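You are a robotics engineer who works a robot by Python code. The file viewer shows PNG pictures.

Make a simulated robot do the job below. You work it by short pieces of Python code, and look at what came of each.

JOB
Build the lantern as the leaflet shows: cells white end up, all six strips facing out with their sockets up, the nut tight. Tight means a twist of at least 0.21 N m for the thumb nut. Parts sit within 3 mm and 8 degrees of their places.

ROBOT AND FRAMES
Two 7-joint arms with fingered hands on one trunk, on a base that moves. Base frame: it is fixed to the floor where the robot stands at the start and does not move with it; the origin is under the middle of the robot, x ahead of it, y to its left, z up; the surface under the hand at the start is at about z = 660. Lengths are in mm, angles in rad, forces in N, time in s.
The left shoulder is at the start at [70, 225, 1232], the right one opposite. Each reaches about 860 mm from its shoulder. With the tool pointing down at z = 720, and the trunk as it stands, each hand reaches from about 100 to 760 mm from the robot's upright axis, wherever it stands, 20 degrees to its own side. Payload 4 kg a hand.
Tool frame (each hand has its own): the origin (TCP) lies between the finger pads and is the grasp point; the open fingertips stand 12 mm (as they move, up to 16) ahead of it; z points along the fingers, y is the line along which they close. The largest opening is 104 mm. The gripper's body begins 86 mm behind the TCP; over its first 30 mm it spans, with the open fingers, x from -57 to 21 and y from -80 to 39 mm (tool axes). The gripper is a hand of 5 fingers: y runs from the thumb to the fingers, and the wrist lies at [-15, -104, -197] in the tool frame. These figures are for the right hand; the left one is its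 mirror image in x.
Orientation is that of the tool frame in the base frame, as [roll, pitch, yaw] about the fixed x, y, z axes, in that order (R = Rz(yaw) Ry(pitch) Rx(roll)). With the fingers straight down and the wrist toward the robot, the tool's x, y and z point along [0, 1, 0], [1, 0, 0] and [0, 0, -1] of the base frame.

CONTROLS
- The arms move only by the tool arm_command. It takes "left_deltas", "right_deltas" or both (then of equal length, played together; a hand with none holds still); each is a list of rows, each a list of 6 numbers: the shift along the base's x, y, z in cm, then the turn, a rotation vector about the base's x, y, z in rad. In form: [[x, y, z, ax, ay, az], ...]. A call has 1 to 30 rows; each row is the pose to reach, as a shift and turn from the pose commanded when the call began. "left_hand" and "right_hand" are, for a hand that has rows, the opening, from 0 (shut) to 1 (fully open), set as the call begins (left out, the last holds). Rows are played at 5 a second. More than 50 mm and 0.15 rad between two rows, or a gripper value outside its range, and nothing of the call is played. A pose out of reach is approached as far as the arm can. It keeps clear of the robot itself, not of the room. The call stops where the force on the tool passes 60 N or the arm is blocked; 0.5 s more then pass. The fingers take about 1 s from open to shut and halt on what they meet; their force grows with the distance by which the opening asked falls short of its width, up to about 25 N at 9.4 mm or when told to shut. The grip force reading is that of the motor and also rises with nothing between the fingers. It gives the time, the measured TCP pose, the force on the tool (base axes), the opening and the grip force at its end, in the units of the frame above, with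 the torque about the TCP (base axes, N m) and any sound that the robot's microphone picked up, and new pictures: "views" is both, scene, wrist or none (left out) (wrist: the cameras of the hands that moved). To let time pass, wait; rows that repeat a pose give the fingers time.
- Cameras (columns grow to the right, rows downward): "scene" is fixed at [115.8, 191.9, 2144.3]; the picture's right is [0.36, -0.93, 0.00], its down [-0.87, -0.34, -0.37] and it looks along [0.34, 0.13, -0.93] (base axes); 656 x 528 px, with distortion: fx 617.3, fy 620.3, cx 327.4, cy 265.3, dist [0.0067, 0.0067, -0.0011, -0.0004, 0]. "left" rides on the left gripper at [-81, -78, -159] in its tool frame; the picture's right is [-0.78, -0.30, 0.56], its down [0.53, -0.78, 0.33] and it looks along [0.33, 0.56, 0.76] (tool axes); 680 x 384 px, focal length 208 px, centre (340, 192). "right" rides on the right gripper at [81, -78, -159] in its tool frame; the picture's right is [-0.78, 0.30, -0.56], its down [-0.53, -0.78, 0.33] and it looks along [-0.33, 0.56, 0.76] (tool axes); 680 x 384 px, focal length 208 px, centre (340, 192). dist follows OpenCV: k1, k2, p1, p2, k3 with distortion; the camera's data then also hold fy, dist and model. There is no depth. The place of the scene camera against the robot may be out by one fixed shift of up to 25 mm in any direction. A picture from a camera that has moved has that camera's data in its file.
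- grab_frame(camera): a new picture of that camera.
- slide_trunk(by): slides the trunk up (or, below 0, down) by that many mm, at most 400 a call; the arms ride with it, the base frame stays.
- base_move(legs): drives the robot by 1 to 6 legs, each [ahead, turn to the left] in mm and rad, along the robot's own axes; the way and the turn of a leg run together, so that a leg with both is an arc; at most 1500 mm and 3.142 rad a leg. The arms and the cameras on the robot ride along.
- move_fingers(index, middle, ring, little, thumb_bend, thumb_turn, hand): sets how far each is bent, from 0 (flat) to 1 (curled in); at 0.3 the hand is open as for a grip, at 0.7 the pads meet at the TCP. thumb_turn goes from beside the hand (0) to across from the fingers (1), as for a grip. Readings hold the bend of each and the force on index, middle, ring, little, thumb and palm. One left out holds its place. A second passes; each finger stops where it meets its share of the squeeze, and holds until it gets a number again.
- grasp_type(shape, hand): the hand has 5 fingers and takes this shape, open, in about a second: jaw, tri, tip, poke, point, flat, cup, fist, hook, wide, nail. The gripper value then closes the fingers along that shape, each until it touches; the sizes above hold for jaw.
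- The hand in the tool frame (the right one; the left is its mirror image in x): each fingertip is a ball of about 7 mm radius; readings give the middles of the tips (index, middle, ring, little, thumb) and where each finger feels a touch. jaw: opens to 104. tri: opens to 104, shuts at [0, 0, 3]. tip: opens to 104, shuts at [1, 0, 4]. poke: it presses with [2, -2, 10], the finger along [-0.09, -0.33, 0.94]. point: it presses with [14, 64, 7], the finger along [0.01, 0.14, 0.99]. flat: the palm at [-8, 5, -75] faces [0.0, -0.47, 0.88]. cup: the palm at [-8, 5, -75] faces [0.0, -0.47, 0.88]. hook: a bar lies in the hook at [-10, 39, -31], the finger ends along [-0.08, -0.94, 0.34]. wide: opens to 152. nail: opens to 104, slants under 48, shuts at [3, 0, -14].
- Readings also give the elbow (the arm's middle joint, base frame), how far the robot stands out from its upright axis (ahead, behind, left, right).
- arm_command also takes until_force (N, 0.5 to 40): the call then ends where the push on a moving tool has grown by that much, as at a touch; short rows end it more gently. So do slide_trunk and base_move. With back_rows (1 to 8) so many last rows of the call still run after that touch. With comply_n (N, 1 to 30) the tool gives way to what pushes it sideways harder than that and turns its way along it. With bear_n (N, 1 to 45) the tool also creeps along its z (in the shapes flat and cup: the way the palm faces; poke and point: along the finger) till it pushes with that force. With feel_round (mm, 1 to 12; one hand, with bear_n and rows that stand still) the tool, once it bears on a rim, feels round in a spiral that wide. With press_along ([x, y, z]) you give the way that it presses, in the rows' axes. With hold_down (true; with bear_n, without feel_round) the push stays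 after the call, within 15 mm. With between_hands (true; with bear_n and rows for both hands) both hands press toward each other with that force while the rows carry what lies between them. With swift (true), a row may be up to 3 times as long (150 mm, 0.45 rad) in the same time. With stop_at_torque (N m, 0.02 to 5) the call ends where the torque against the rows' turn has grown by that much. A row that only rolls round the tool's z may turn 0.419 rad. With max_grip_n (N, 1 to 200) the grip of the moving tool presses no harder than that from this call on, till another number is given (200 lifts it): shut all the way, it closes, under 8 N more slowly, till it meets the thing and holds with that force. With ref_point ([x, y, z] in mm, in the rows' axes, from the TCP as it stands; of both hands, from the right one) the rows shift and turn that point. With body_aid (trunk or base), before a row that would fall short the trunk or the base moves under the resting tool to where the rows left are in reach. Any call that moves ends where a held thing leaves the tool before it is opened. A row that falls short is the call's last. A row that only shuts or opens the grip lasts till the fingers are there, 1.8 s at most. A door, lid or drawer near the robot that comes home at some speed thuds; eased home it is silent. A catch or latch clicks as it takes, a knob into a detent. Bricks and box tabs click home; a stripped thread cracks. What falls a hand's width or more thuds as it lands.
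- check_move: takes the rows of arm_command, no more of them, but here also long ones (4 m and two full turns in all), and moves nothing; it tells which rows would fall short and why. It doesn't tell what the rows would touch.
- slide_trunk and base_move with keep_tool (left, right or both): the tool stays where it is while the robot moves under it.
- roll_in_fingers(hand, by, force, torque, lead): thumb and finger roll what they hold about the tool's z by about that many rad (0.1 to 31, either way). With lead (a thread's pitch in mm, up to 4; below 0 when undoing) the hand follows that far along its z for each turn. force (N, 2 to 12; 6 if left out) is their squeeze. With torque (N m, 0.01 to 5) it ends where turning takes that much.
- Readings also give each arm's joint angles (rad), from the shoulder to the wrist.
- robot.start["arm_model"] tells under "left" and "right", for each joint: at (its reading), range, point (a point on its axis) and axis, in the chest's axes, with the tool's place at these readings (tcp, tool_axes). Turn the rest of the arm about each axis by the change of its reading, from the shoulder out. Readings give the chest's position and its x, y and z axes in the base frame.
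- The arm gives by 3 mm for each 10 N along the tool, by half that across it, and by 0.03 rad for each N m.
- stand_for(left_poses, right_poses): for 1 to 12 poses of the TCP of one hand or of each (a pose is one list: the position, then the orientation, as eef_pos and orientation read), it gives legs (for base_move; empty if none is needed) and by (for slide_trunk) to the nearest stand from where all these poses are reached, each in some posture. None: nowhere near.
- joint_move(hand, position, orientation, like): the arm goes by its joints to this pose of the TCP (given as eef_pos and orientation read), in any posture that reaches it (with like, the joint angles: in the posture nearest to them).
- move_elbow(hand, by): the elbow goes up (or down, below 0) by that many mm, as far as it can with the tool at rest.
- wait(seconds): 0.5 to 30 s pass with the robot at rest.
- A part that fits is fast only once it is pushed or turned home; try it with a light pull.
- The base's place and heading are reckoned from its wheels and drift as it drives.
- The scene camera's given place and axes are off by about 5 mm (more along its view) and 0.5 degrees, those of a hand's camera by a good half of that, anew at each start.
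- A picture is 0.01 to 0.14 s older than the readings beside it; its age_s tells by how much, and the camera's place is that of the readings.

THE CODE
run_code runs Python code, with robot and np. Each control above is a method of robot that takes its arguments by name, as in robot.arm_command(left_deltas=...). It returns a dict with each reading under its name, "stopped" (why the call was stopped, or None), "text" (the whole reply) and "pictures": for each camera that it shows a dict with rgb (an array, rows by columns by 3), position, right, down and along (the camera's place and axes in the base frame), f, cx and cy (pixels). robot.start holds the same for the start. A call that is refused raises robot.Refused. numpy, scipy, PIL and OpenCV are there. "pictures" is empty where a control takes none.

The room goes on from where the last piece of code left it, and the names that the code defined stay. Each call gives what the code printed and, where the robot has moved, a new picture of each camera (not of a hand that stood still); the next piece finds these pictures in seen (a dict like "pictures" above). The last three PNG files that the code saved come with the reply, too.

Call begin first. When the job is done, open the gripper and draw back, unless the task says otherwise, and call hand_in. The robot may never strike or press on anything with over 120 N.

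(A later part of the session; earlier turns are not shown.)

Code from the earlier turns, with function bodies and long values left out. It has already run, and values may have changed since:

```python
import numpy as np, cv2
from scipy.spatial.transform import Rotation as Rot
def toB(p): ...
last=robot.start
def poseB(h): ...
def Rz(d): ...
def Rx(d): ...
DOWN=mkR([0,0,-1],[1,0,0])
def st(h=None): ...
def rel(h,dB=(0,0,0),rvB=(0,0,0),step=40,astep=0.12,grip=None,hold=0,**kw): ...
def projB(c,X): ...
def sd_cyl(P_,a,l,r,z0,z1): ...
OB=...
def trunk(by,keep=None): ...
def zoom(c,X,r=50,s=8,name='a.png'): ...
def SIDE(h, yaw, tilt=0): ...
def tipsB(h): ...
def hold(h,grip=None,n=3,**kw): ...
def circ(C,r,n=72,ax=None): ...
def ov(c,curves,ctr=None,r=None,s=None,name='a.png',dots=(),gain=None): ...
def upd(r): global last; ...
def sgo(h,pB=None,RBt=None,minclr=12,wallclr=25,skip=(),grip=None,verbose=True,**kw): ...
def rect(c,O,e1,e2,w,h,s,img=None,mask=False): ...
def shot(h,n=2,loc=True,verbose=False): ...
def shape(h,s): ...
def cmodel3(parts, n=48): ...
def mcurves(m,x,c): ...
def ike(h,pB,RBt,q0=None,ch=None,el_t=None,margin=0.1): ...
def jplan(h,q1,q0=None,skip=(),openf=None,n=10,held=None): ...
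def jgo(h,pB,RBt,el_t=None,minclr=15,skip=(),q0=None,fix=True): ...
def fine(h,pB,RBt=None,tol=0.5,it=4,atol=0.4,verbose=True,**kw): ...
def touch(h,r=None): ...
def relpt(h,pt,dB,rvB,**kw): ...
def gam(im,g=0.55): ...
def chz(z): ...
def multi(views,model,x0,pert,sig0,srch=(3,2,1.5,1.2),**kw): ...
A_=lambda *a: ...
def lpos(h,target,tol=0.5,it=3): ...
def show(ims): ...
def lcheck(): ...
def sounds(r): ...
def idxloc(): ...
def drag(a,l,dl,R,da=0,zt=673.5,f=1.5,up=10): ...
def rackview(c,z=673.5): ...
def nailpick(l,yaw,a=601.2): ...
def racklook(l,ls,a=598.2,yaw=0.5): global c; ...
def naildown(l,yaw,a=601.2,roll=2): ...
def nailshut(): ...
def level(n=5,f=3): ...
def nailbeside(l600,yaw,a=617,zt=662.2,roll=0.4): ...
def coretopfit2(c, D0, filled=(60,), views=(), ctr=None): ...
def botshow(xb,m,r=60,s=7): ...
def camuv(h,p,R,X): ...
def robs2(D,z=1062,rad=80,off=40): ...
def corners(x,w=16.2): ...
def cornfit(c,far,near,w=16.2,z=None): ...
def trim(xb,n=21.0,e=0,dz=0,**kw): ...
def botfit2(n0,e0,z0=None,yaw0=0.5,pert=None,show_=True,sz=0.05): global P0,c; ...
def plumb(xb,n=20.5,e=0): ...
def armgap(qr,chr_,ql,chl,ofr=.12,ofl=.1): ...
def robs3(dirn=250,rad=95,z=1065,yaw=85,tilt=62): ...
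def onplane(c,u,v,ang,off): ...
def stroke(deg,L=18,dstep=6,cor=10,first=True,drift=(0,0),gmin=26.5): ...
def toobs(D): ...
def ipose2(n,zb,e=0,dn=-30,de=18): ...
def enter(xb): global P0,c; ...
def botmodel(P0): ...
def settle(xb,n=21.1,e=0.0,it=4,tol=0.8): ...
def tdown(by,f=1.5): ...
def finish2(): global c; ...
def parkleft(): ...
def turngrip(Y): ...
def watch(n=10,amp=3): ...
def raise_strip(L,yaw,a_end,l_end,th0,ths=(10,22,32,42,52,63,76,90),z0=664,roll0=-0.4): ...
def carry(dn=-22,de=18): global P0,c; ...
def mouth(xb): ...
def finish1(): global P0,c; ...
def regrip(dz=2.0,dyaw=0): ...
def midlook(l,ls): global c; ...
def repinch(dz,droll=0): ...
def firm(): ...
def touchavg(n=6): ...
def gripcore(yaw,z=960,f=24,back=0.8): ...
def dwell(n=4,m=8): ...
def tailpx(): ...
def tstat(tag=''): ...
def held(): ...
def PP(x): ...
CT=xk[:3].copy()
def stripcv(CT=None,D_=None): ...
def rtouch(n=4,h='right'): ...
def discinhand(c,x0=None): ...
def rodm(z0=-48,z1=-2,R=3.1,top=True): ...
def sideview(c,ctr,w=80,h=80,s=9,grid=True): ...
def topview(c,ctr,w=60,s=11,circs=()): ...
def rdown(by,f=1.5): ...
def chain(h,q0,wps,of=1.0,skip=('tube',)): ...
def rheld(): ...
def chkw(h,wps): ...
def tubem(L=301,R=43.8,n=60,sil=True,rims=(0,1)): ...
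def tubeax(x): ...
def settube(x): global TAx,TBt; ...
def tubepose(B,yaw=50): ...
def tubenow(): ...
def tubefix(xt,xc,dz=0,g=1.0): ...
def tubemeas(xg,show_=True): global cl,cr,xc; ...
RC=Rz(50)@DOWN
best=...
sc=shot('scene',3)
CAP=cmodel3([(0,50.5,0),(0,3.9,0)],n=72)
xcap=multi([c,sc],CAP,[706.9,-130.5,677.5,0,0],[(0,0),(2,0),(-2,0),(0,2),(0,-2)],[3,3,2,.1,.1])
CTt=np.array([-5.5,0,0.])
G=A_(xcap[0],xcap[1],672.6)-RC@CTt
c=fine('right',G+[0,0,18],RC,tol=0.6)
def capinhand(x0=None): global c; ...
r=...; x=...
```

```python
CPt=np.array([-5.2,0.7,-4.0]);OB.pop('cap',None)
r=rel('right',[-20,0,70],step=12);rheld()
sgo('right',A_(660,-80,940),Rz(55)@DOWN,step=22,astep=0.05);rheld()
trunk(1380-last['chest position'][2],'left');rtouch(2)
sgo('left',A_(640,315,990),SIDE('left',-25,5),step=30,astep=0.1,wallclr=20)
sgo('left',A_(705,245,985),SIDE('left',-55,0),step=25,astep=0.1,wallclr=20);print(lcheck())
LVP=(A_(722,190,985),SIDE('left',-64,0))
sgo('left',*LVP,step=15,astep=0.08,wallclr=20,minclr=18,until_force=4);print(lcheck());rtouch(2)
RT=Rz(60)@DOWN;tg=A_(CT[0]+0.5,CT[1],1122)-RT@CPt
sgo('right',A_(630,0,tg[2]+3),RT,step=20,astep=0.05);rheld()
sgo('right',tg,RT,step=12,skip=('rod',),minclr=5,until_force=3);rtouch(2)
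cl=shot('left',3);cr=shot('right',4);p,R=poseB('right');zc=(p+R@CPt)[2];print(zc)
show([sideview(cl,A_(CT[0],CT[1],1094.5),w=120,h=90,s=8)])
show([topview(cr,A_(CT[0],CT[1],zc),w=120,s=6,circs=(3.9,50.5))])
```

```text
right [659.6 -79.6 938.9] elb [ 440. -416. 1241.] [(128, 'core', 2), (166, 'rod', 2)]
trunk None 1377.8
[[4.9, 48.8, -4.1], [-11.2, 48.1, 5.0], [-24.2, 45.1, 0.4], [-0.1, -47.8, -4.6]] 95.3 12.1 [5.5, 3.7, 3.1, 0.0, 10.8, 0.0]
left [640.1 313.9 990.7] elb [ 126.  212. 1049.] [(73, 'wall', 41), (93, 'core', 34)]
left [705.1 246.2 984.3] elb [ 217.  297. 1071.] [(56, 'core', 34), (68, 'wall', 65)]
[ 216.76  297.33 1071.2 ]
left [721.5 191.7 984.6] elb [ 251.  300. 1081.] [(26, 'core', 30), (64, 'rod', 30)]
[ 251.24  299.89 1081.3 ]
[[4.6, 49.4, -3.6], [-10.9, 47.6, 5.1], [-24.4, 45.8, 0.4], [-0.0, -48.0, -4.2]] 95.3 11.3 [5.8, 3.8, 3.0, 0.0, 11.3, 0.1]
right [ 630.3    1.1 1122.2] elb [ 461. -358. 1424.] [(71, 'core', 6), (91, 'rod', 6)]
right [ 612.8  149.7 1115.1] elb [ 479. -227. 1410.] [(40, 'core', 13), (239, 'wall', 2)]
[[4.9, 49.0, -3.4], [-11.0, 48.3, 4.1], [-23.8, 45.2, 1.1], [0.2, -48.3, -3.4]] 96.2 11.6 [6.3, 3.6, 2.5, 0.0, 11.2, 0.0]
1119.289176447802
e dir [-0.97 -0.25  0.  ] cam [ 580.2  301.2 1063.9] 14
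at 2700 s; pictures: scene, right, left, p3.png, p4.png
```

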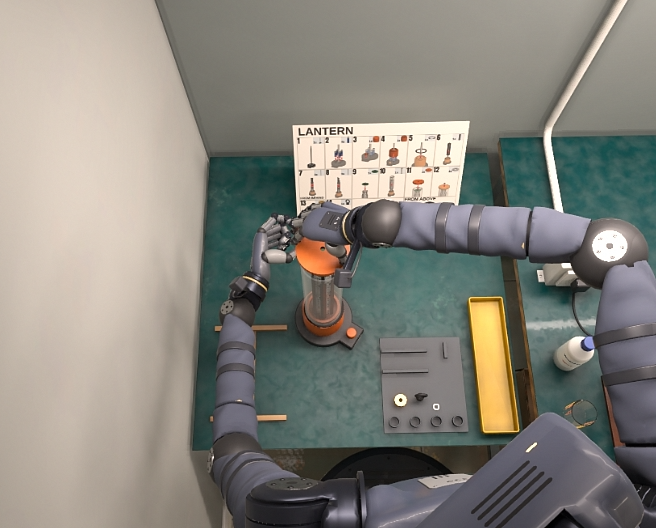

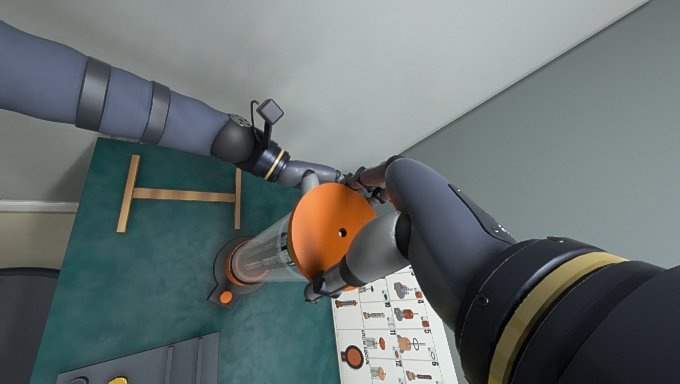

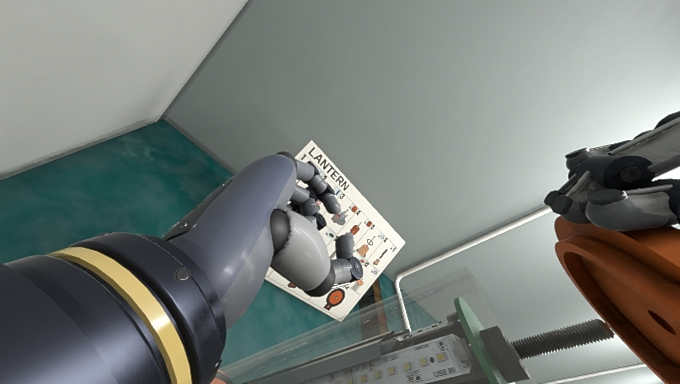

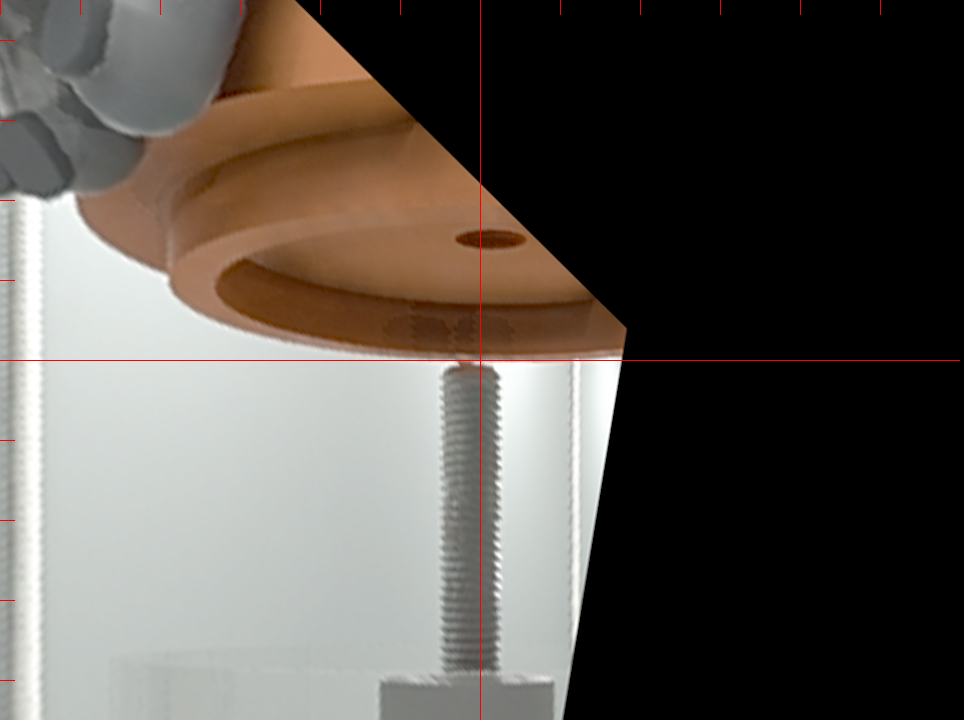

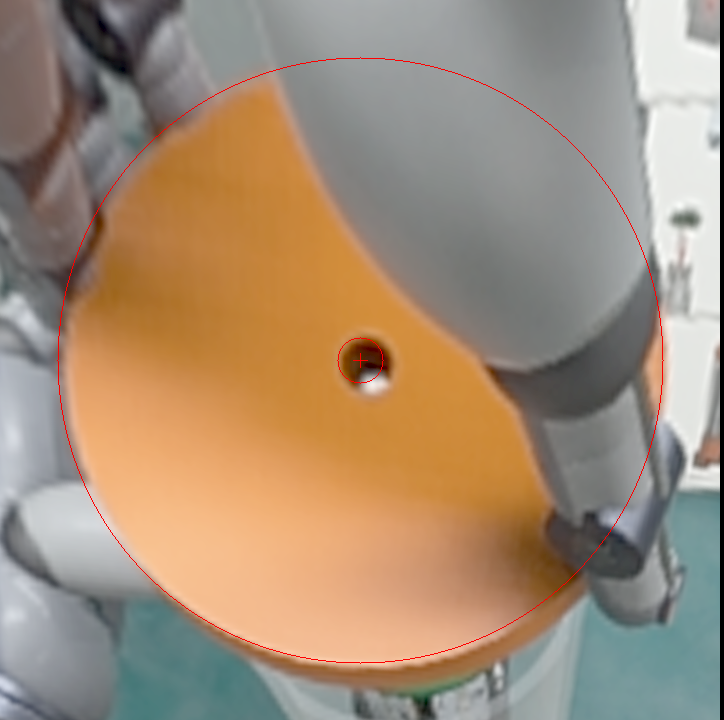

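```python
CAPB=cmodel3([(-17.5,39.5,0),(-17.5,33.9,0),(-8.2,50.5,0),(-8.2,4.3,0),(0,50.5,1)],n=90)
def inimg(m):
    def f(x,c):
        P_,N,V=m(x,c);uv=projB(c,P_);H,W=c['rgb'].shape[:2];return P_,N,V&(uv[:,0]>4)&(uv[:,0]<W-4)&(uv[:,1]>4)&(uv[:,1]<H-4)
    return f
CAPB=inimg(CAPB)
xb=multi([cl],CAPB,[618.3,147.3,1118,0,0],[(0,0,dz,ta,tl) for dz in(-1,1) for ta in(-1.5,0,1.5) for tl in(-1.5,0,1.5)],[2,2,2,2,2],srch=(4,3,2,1.5),minmag=2)
xr_=multi([cr],CAP,[618.7,147.1,1119,xb[3],xb[4]],[(0,0)],[2,2,1,2,2])
show([ov(cl,mcurves(CAPB,xb,cl),ctr=(600,290),r=90,s=5,name=None,gain=0.7)])
```

```text
best [ 617.79  146.48 1118.18   -0.41   -2.96] score 122 of 255
best [ 619.58  147.4  1118.38   -0.17   -1.82] score 81 of 144
at 2700 s; pictures: p5.png
```

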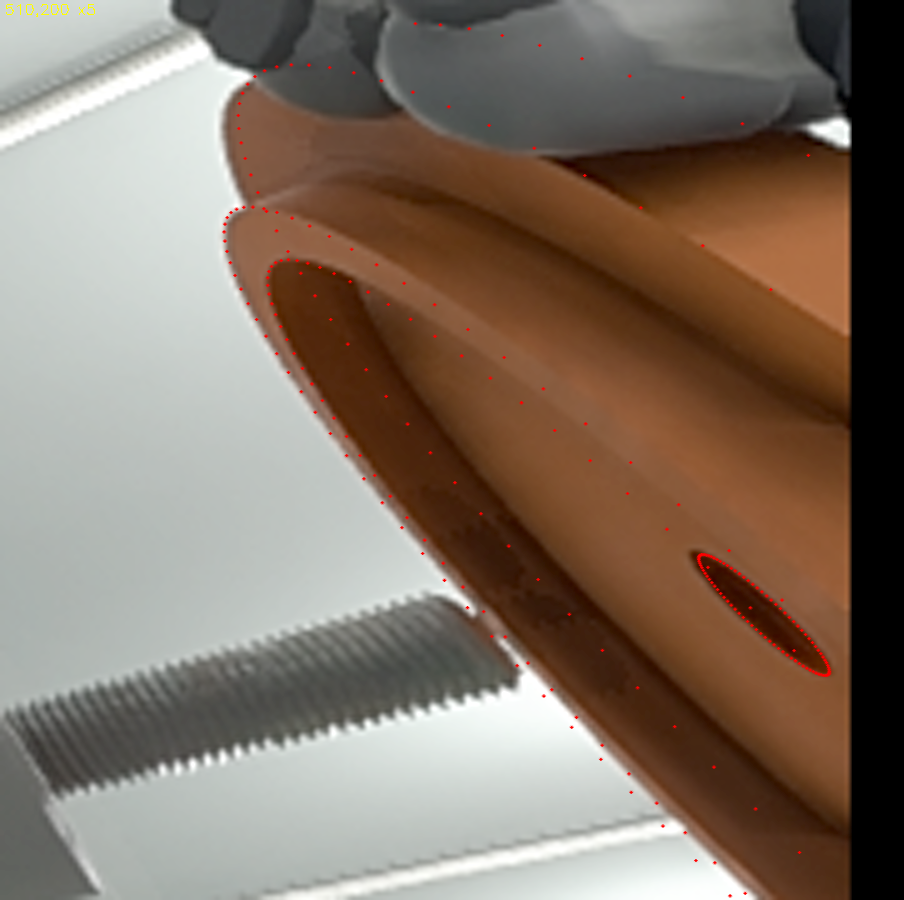

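```python
p,R=poseB('right');relpt('right',p+R@CPt-[0,0,8],[2.3,0.8,-3],np.radians([0.3,1.8,0]),step=3,astep=0.02,hold=2)
cl=shot('left',3);cr=shot('right',4);p,R=poseB('right');zc=(p+R@CPt)[2];print(zc);touch('right')
show([sideview(cl,A_(CT[0],CT[1],1094.5),w=90,h=50,s=10)])
show([topview(cr,A_(CT[0],CT[1],zc-0.5),w=40,s=15,circs=(4.3,))])
```

```text
1117.7200942465206
['right_touch: [[5.9, 48.8, -4.1], [-10.6, 48.0, 4.1], [-22.7, 44.6, 0.5], -, [-0.4, -48.2, -3.3]]'] gap 96.2 ff [6.2, 3.8, 2.5, 0.0, 11.2, 0.0] tips [5.2, 55.9, 3.9] [0.5, -54.6, 3.8]
e dir [-0.97 -0.25  0.  ] cam [ 580.3  300.9 1064.4] 16
at 2701 s; pictures: scene, right, p6.png, p0.png
```

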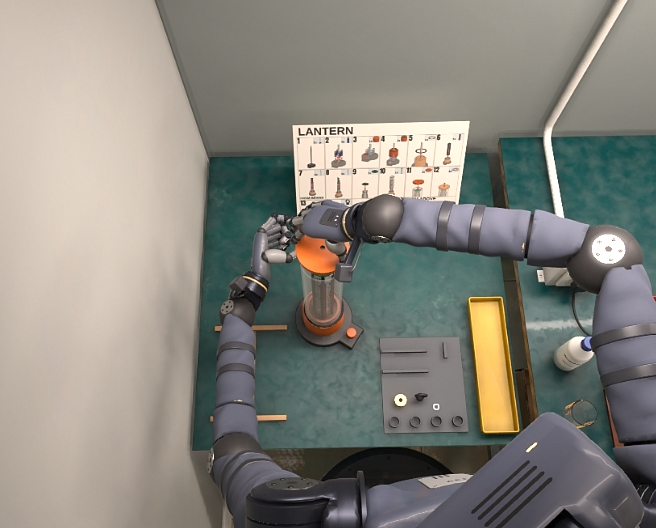

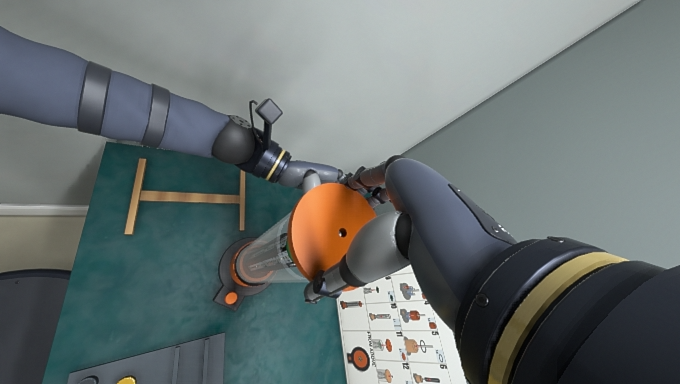

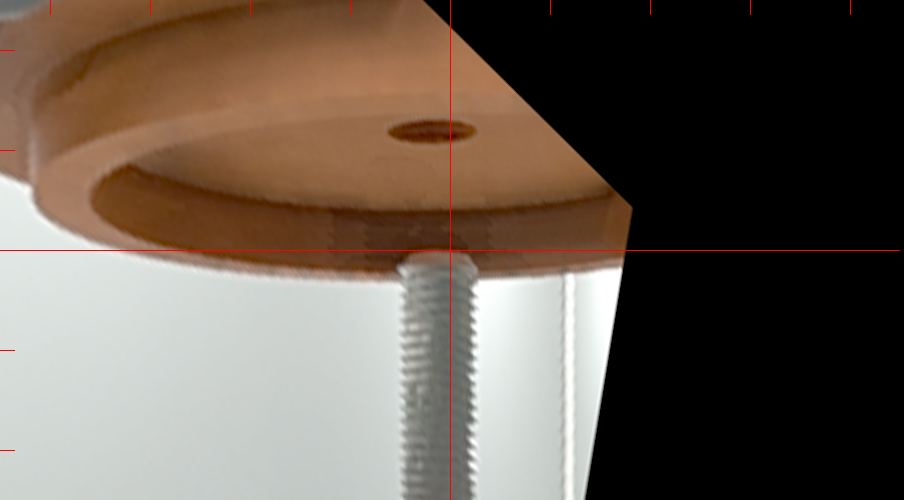

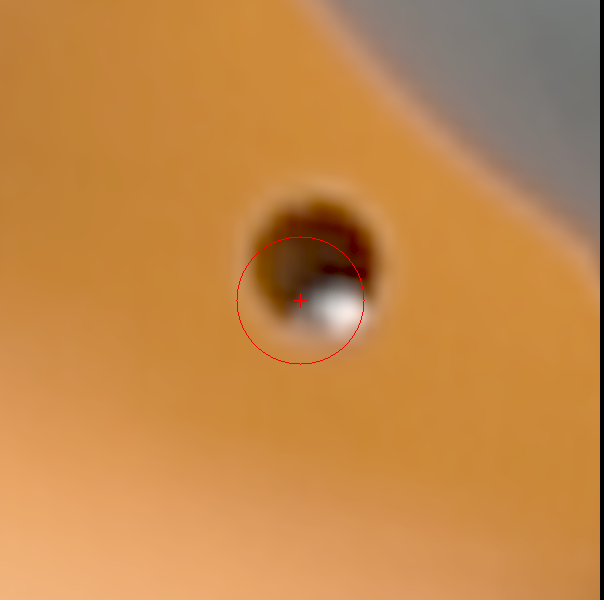

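```python
rel('right',[-1.0,0.7,-4],step=3,hold=2)
cl=shot('left',3);cr=shot('right',4);p,R=poseB('right');zc=(p+R@CPt)[2];print(zc);touch('right')
show([sideview(cl,A_(CT[0],CT[1],1094.5),w=90,h=50,s=10)])
show([topview(cr,A_(CT[0],CT[1],zc-1.5),w=40,s=15,circs=(4.3,))])
```

```text
1112.3154953198382
['right_touch: [[3.7, 50.1, -4.2], [-10.7, 48.0, 4.2], [-24.0, 46.1, 1.4], -, [0.9, -47.9, -3.3]]'] gap 95.6 ff [6.0, 3.6, 3.8, 0.1, 10.5, 0.1] tips [5.1, 55.9, 4.5] [1.2, -55.0, 3.3]
e dir [-0.97 -0.25  0.  ] cam [ 580.2  300.8 1064.2] 15
at 2702 s; pictures: scene, right, p1.png, p2.png
```

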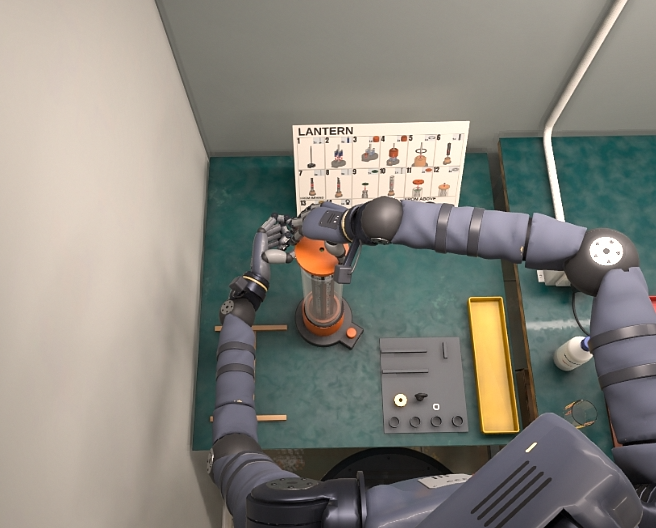

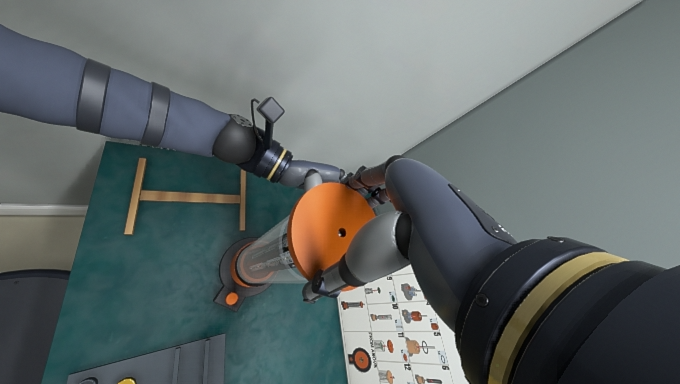

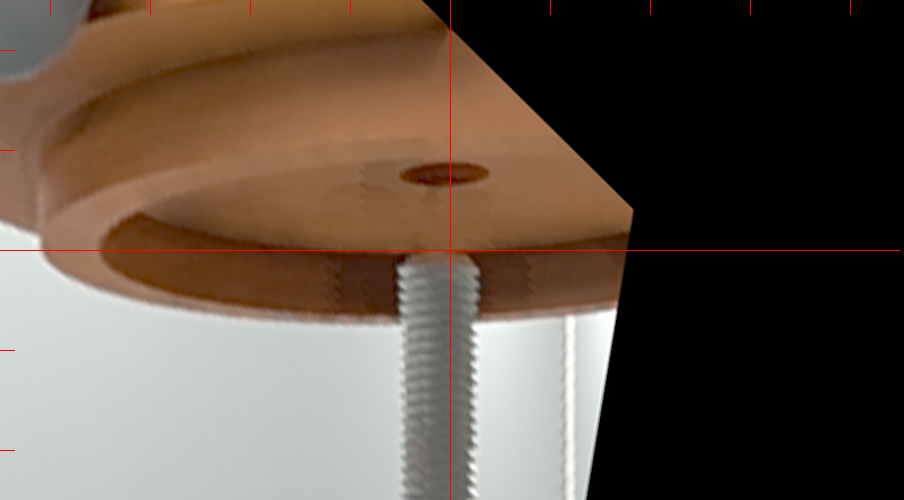

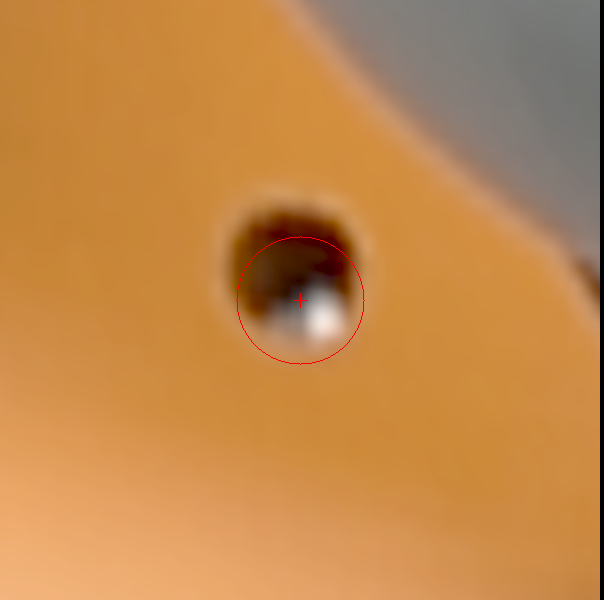

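```python
rel('right',[0.45,-0.35,-3],step=3,hold=2)
r=rdown(12,1.5);touch('right')
cl=shot('left',2);p,R=poseB('right');print((p+R@CPt).round(1))
show([sideview(cl,A_(CT[0],CT[1],1080),w=110,h=70,s=8)])
```

```text
None [-0.7 -0.3 -1.6] [ 616.5  151.2 1094.6]
['right_touch: [[3.3, 47.6, -4.2], [-11.5, 48.3, 4.5], [-24.0, 46.3, -0.2], -, [-0.8, -47.7, -3.2]]'] gap 95.8 ff [5.8, 3.7, 3.2, 0.0, 11.0, 0.1] tips [6.1, 54.9, 3.9] [-1.6, -55.0, 2.9]
[ 621.5  149.1 1098.4]
e dir [-0.97 -0.25  0.  ] cam [ 580.2  300.9 1064.3] 14
at 2704 s; pictures: scene, right, p3.png
```

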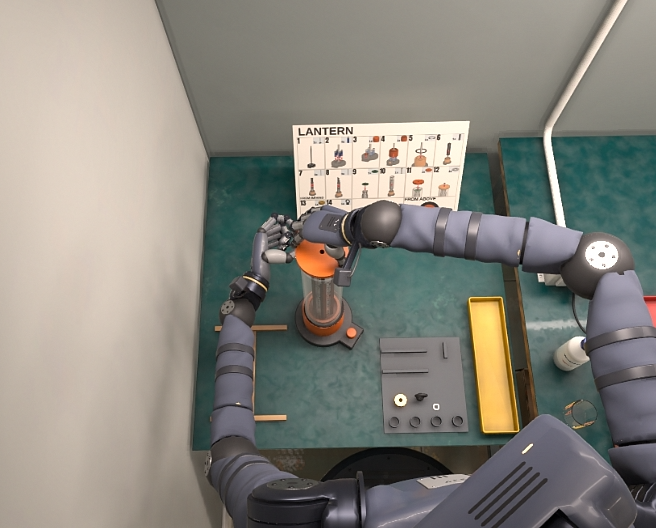

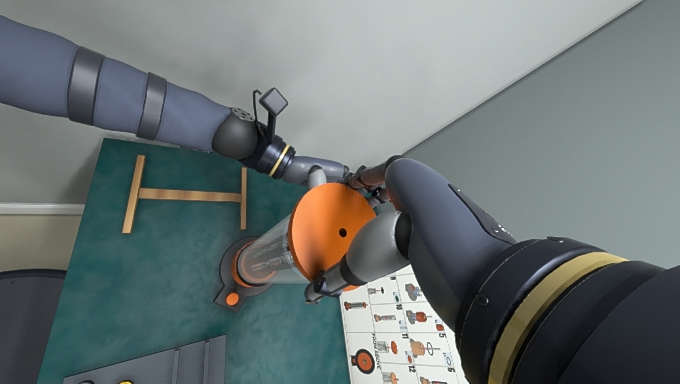

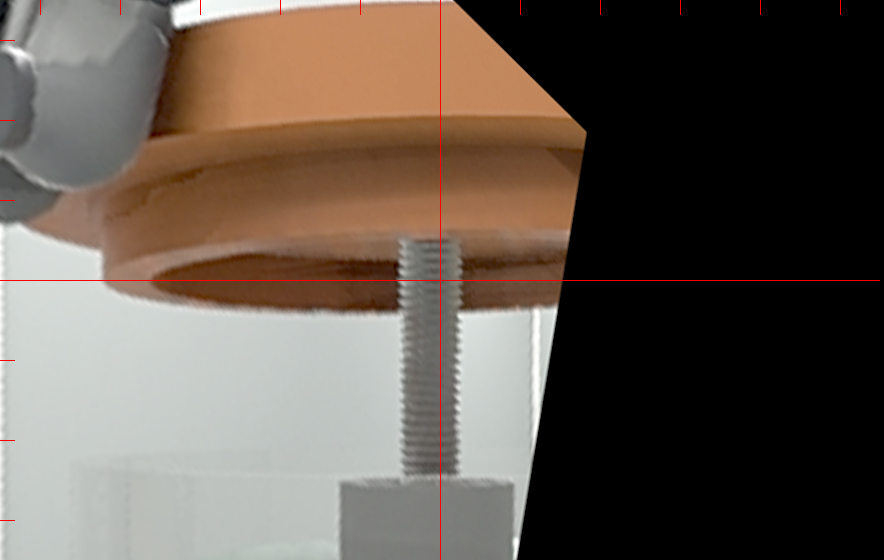

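```python
print(armgap(last['right_joint angles'],chz(last['chest position'][2]-33),last['left_joint angles'],None,ofr=1,ofl=.2))
r=rdown(18,2.0);print(lcheck())
if not r['stopped']:r=rdown(17,2.0);print(lcheck())
touch('right');cl=shot('left',2);p,R=poseB('right');print((p+R@CPt).round(1))
show([sideview(cl,A_(CT[0],CT[1],1058),w=110,h=70,s=8)])
```

```text
(48, (np.int64(13), np.int64(30)))
None [-1.  -0.8 -1.7] [ 617.1  150.3 1076.7]
[ 241.53  318.06 1057.1 ]
  >> stopped: the force on the tool changed by as much as was asked; the commanded pose is now the measured one
the force on the tool changed by as much as was asked; the commanded pose is now the measured one [-0.6 -0.5  0.9] [ 617.1  151.7 1064.6]
[ 243.04  324.36 1042.5 ]
['right_touch: [[4.0, 48.8, -3.4], [-11.0, 47.7, 5.1], [-23.6, 45.6, 1.4], -, [0.1, -48.5, -2.7]]'] gap 95.4 ff [5.6, 3.9, 3.2, 0.0, 11.1, 0.0] tips [6.1, 54.9, 3.9] [0.0, -54.9, 3.3]
[ 622.   149.7 1068.4]
e dir [-0.97 -0.25  0.  ] cam [ 580.3  300.2 1065.7] 15
at 2708 s; pictures: scene, right, p4.png
```

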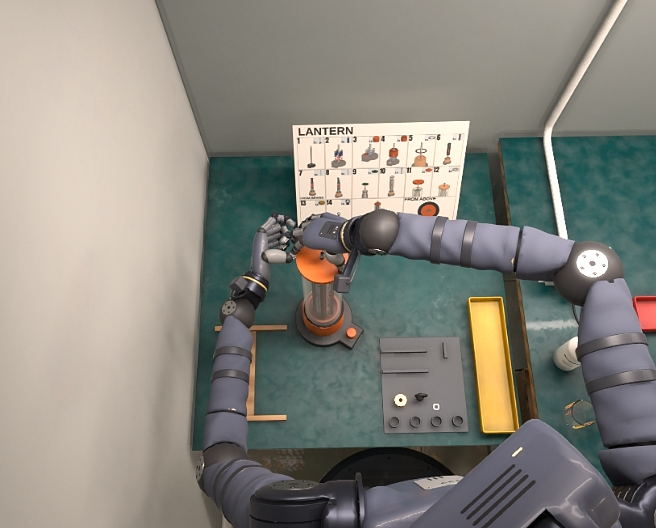

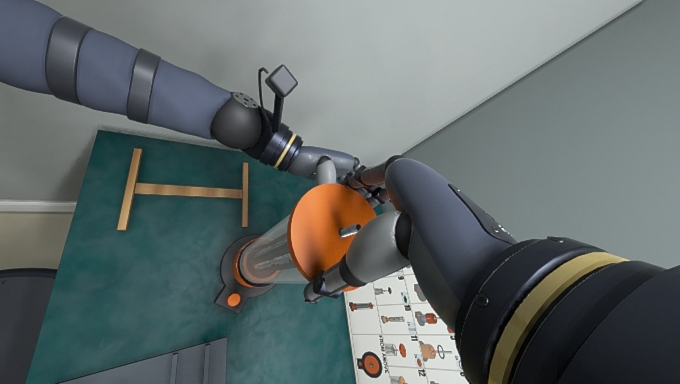

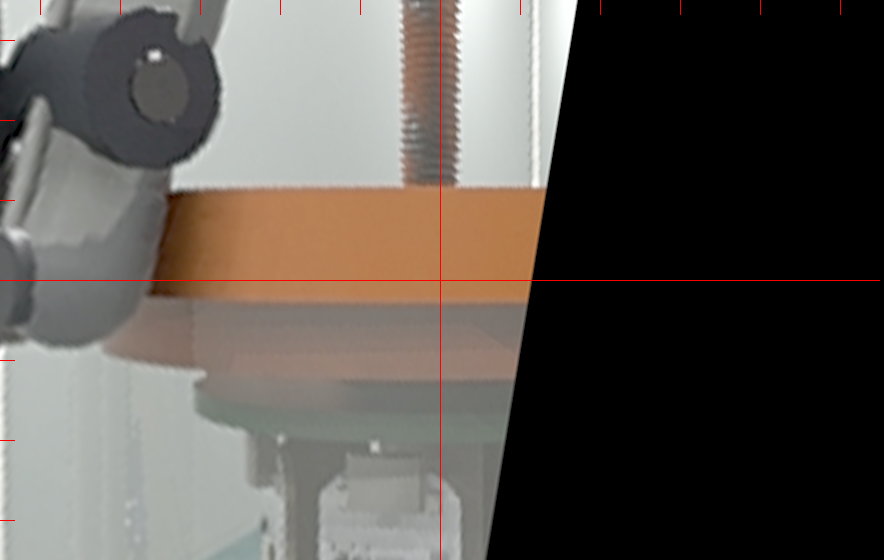

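```python
r=hold('right',0.75,n=5);touch('right');sounds(r)
r=rdown(-55,3);touch('right');print(lcheck())
cl=shot('left',3);cr=shot('right',4)
show([sideview(cl,A_(CT[0],CT[1],1068),w=110,h=70,s=8)])
xcap=multi([cr],CAP,[CT[0]+1,CT[1],1068.4,0,0],[(0,0),(1.5,0),(-1.5,0),(0,1.5),(0,-1.5)],[3,3,.2,.2,.2])
show([ov(cr,mcurves(CAP,xcap,cr),ctr=xcap[:3],r=70,s=6,name=None,gain=0.8)])
```

```text
[] gap 114.2 ff [0.1, 0.0, 0.1, 0.0, 0.0, 0.0] tips [5.8, 63.4, -0.7] [0.2, -65.3, -1.0]
None [0.2 0.2 0.2] [ 616.6  151.6 1118.7]
[] gap 114.3 ff [0.0, 0.0, 0.2, 0.0, 0.0, 0.0] tips [5.8, 63.4, -0.7] [0.2, -65.3, -1.0]
[ 259.08  291.9  1092.  ]
e dir [-0.97 -0.25  0.  ] cam [ 580.1  300.1 1065.4] 14
best [ 622.06  149.2  1064.18    0.1     0.06] score 80 of 144
at 2714 s; pictures: scene, right, p5.png, p6.png
```

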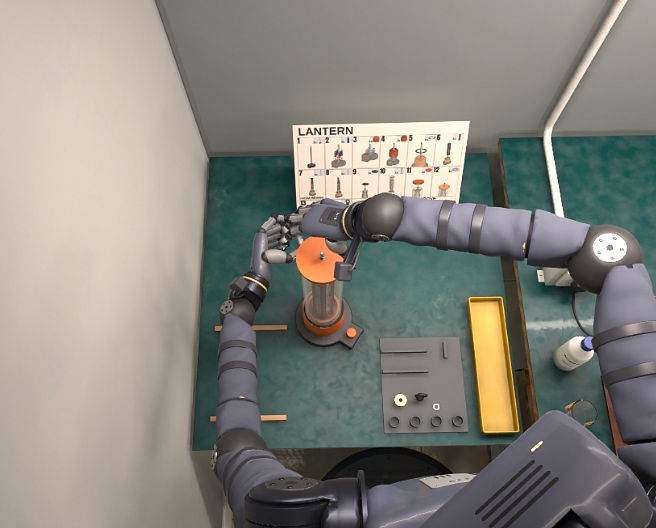

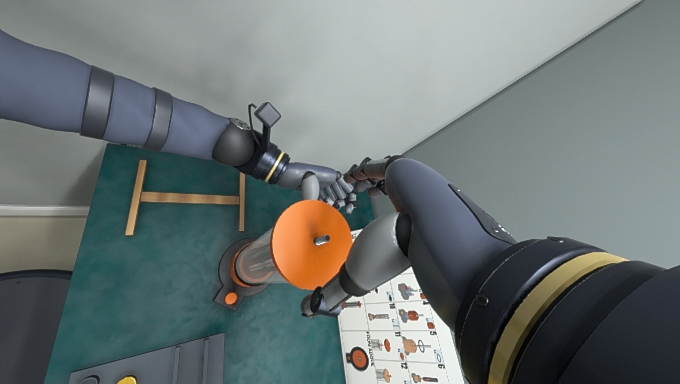

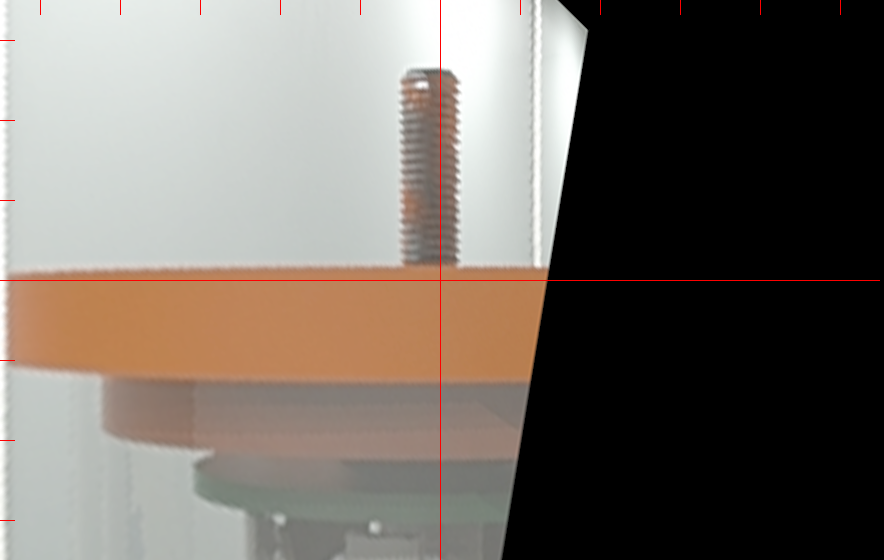

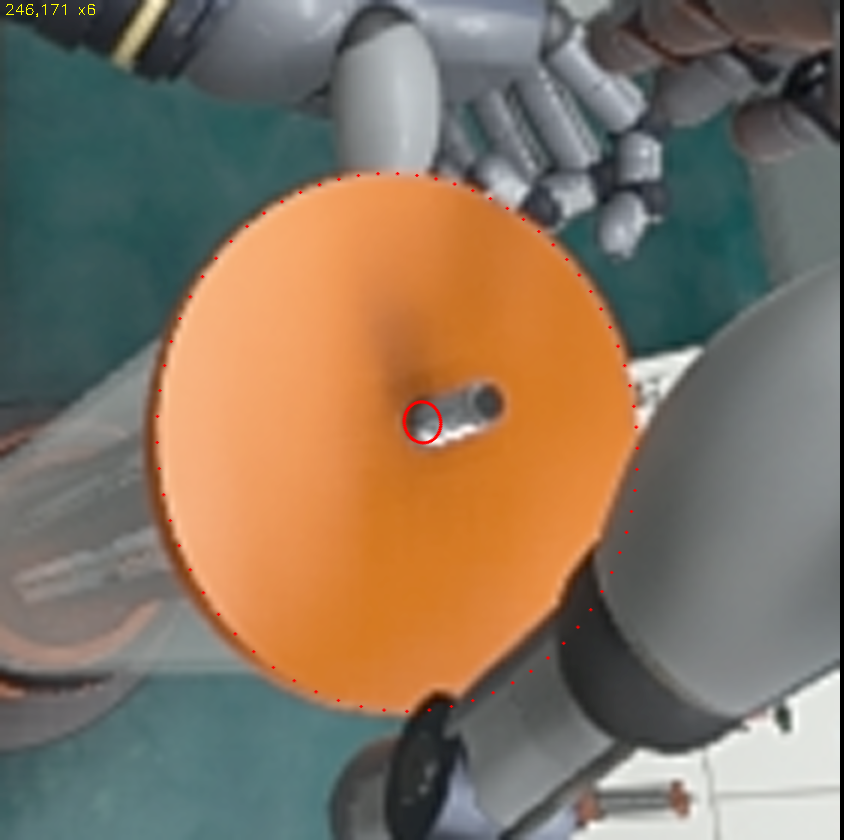

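```python
OB['core']=lambda P_:sd_cyl(P_,CT[0]+.7,CT[1],44,754,1060)
OB['capl']=lambda P_:sd_cyl(P_,CT[0]+.7,CT[1],51,1058,1068.5)
sgo('right',A_(560,-20,1135),RT,step=30,skip=('rod',))
shape('right','nail');hold('right',0.22,n=4,max_grip_n=5);print(last['right_fingertips'])
sgo('left',A_(705,250,985),SIDE('left',-55,0),step=20,astep=0.1,wallclr=20,minclr=18)
sgo('left',A_(640,315,990),SIDE('left',-25,5),step=30,astep=0.1,wallclr=20);parkleft()
sgo('right',A_(470,-120,1020),Rz(20)@DOWN,step=35)
trunk(1230-last['chest position'][2],'left');print(lcheck());st('right')
for yw in(-35,-45,-55):chkw('right',[(A_(430,-120,780),Rz(yw)@DOWN),(A_(397,-117,660),Rz(yw)@DOWN)])
```

```text
right [ 561.4  -23.1 1136.8] elb [ 444. -410. 1415.] [(84, 'capl', 6), (95, 'core', 6)]
[[2.3, 18.8, -13.5], [-9.7, -3.3, -47.0], [-25.1, -7.4, -55.4], [-37.2, -7.8, -61.7], [2.6, -19.5, -15.9]]
left [704.1 251.  986. ] elb [ 226.  304. 1085.] [(60, 'core', 34), (62, 'wall', 65)]
left [640.  314.7 986.8] elb [ 129.  214. 1061.] [(70, 'wall', 41), (95, 'core', 34)]
left [570.5 339.6 849.2] elb [ 116.  275. 1072.] plan [ 114.  250. 1068.] [(67, 'wall', 2, 1.0), (93, 'capl', 51, 1.0)]
right [ 467.5 -120.4 1020.1] elb [ 393. -469. 1301.] [(210, 'capl', 2), (217, 'core', 2)]
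trunk None 1231.5
[108.47 311.46 924.7 ]
right B [ 467.01 -118.94  861.2 ] z [0.004, 0.003, -1.0] y [0.94, 0.342, 0.005] F [ 0.13  0.05 -0.6 ] T [0.02, -0.01, 0.02] gap 24.0 gf 0.0 ff [0.0, 0.0, 0.1, 0.0, 0.0, 0.0] elb [ 390.33 -467.95 1144.1 ] q [1.25, 0.73, -1.94, 2.31, 0.32, -1.23, 1.53]
8 every row is in reach
9 every row is in reach
10 every row is in reach
at 2729 s; pictures: scene, right, left
```

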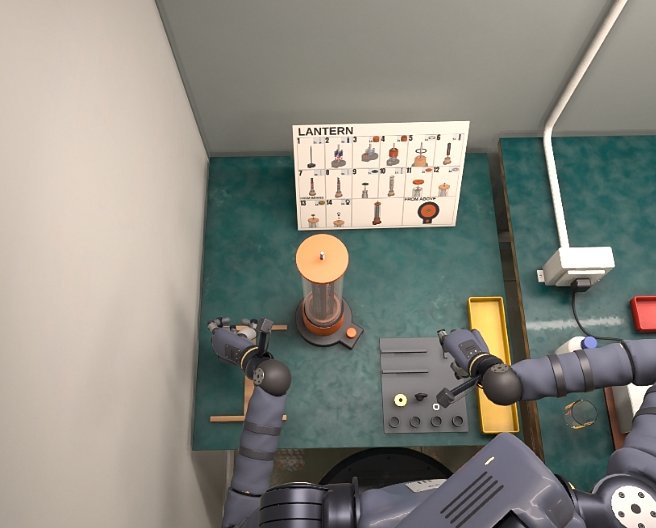

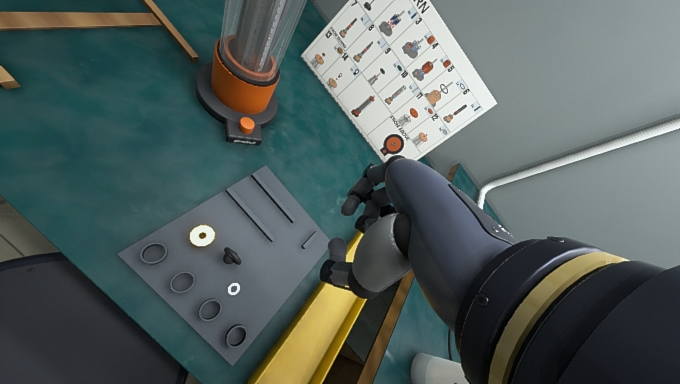

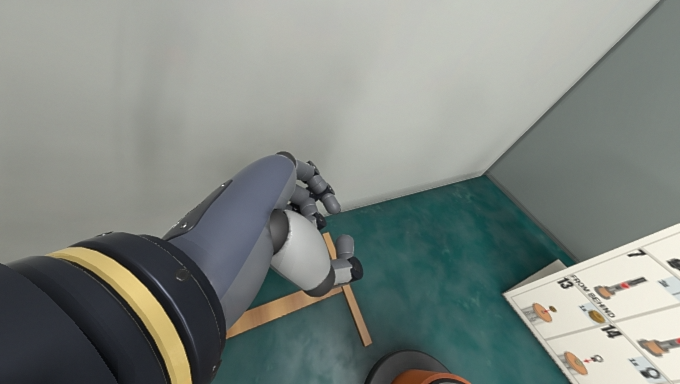

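```python
RW=Rz(-55)@DOWN@Rx(0)
sgo('right',A_(430,-120,790),RW,step=25,astep=0.1);st('right')
sgo('right',A_(400,-122,715),RW,step=15);st('right')
c=shot('right',5)
WASH=cmodel3([(0,7.9,0),(0,4.4,0)],n=36)
xw=multi([c],WASH,[397.0,-116.75,667.2,0,0],[(0,0),(1,0),(-1,0),(0,1),(0,-1)],[2,2,.1,.1,.1],srch=(2,1.5))
show([gam(rect(c,A_(470,10,667),A_(0,-1,0),A_(-1,0,0),200,130,5)),gam(zoom(c,A_(412,-70,680),r=55,s=6,name=None))])
```

```text
right [ 431.2 -120.2  790.8] elb [ 411. -344. 1050.] [(120, 'table', 34), (122, 'tray', 6)]
right B [ 431.23 -120.2   790.8 ] z [-0.002, -0.002, -1.0] y [0.57, -0.821, 0.001] F [-0.89 -0.06  0.2 ] T [0.04, 0.0, -0.01] gap 24.0 gf 0.1 ff [0.0, 0.0, 0.0, 0.0, 0.1, 0.0] elb [ 411.22 -343.52 1050.1 ] q [0.99, 0.3, -1.86, 1.97, 0.62, -2.01, 2.73]
right [ 400.4 -123.8  714.1] elb [ 389. -333. 1012.] [(43, 'table', 34), (72, 'tray', 6)]
right B [ 400.42 -123.83  714.1 ] z [-0.002, -0.004, -1.0] y [0.577, -0.817, 0.002] F [-0.08 -0.18 -0.1 ] T [0.03, -0.03, 0.0] gap 24.0 gf 0.1 ff [0.0, 0.0, 0.0, 0.0, 0.0, 0.0] elb [ 389.42 -332.92 1012.5 ] q [0.86, 0.27, -1.97, 1.83, 0.49, -1.9, 2.77]
best [ 397.85 -117.73  667.2    -0.     -0.  ] score 55 of 72
at 2733 s; pictures: scene, right, p0.png
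```

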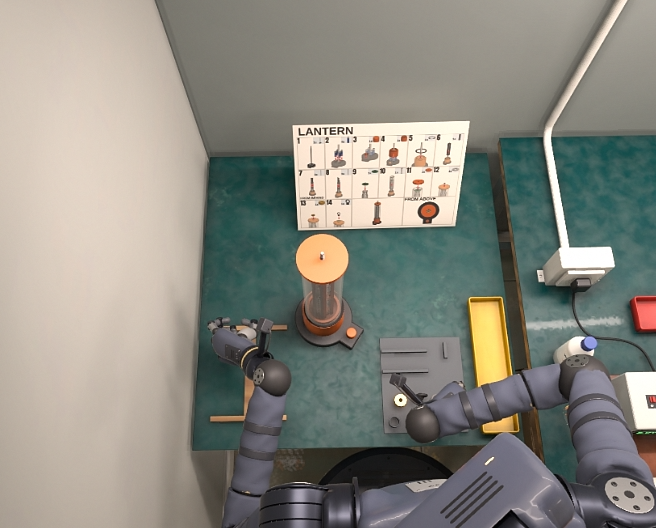

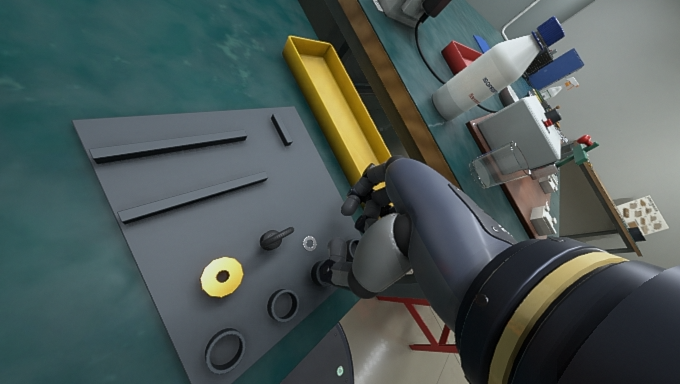

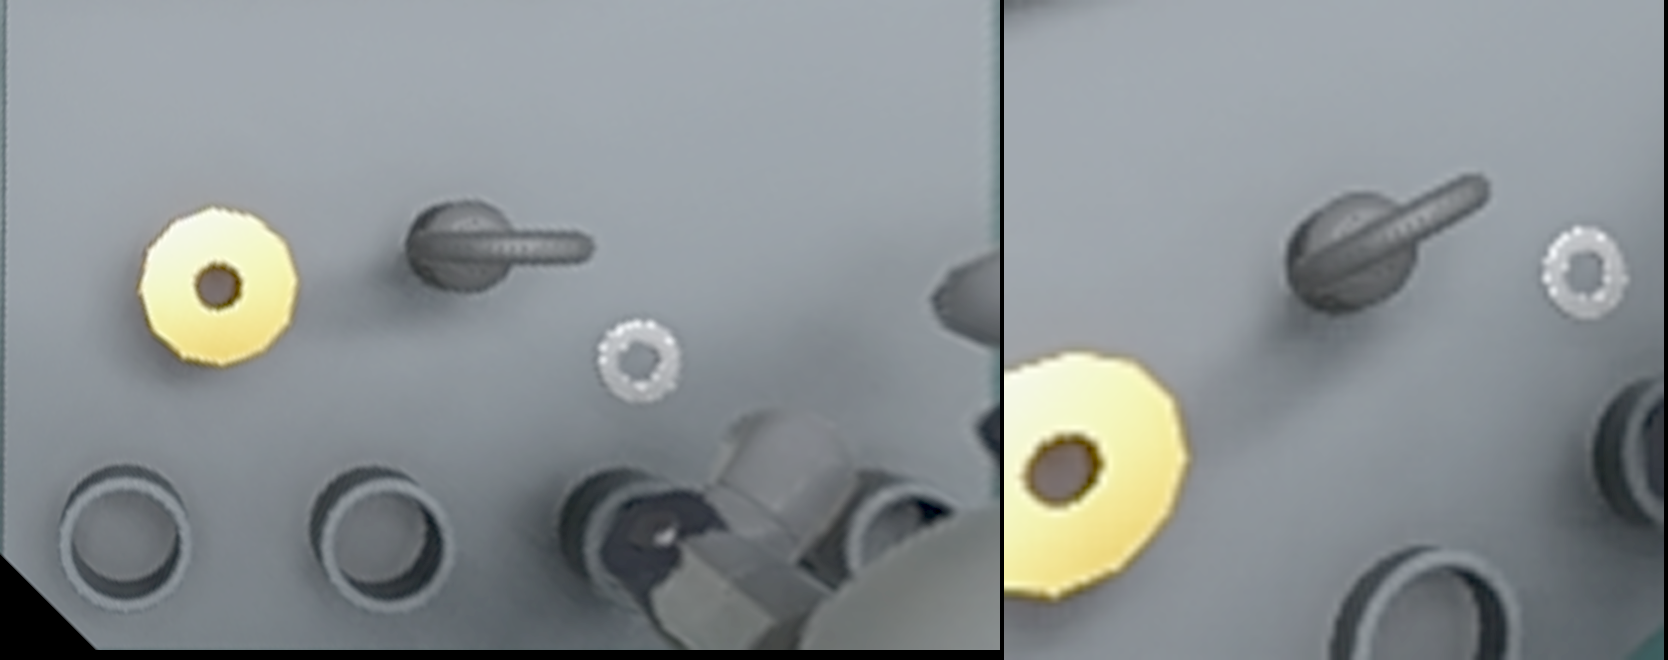

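```python
NTr=np.array([2.7,-0.5,-6.8]);Wc=A_(397.5,-117.3,665.8)
G=Wc-RW@NTr
sgo('right',G+[0,0,18],RW,step=10,skip=('table',),until_force=3)
c=fine('right',G+[0,0,9],RW,tol=0.5,until_force=3)
c=shot('right',4);xw=multi([c],WASH,[397.5,-117.3,667.2,0,0],[(0,0),(1,0),(-1,0),(0,1),(0,-1)],[2,2,.1,.1,.1],srch=(2,1.5));p,R=c['tool'];print((R.T@(xw[:3]-p)).round(1),last['right_fingertips'])
show([ov(c,mcurves(WASH,xw,c),ctr=Wc,r=45,s=9,name=None,gain=0.7)])
```

```text
right [ 394.  -117.1  677.5] elb [ 375. -323.  998.] [(57, 'tray', 23), (104, 'bottle', 64)]
 fine [ 1.43 -1.74 -9.53] [-0.09  0.31 -0.  ] 2
 fine [-0.71  0.6  -0.61] [-0.06 -0.12  0.04] 2
 fine [ 0.62  0.26 -1.23] [-0.09 -0.19  0.01] 2
 fine [0.55 0.08 1.39] [-0.02 -0.19 -0.02] 2
 fine [ 0.78 -0.59  0.75] [-0.03  0.32  0.01] 2
best [ 396.5 -117.3  667.2    0.     0. ] score 57 of 72
[ 2.2 -0.1  0.1] [[2.3, 18.8, -13.5], [-9.7, -3.3, -47.0], [-25.1, -7.4, -55.4], [-37.2, -7.8, -61.7], [2.6, -19.5, -15.9]]
at 2738 s; pictures: scene, right, p1.png
```

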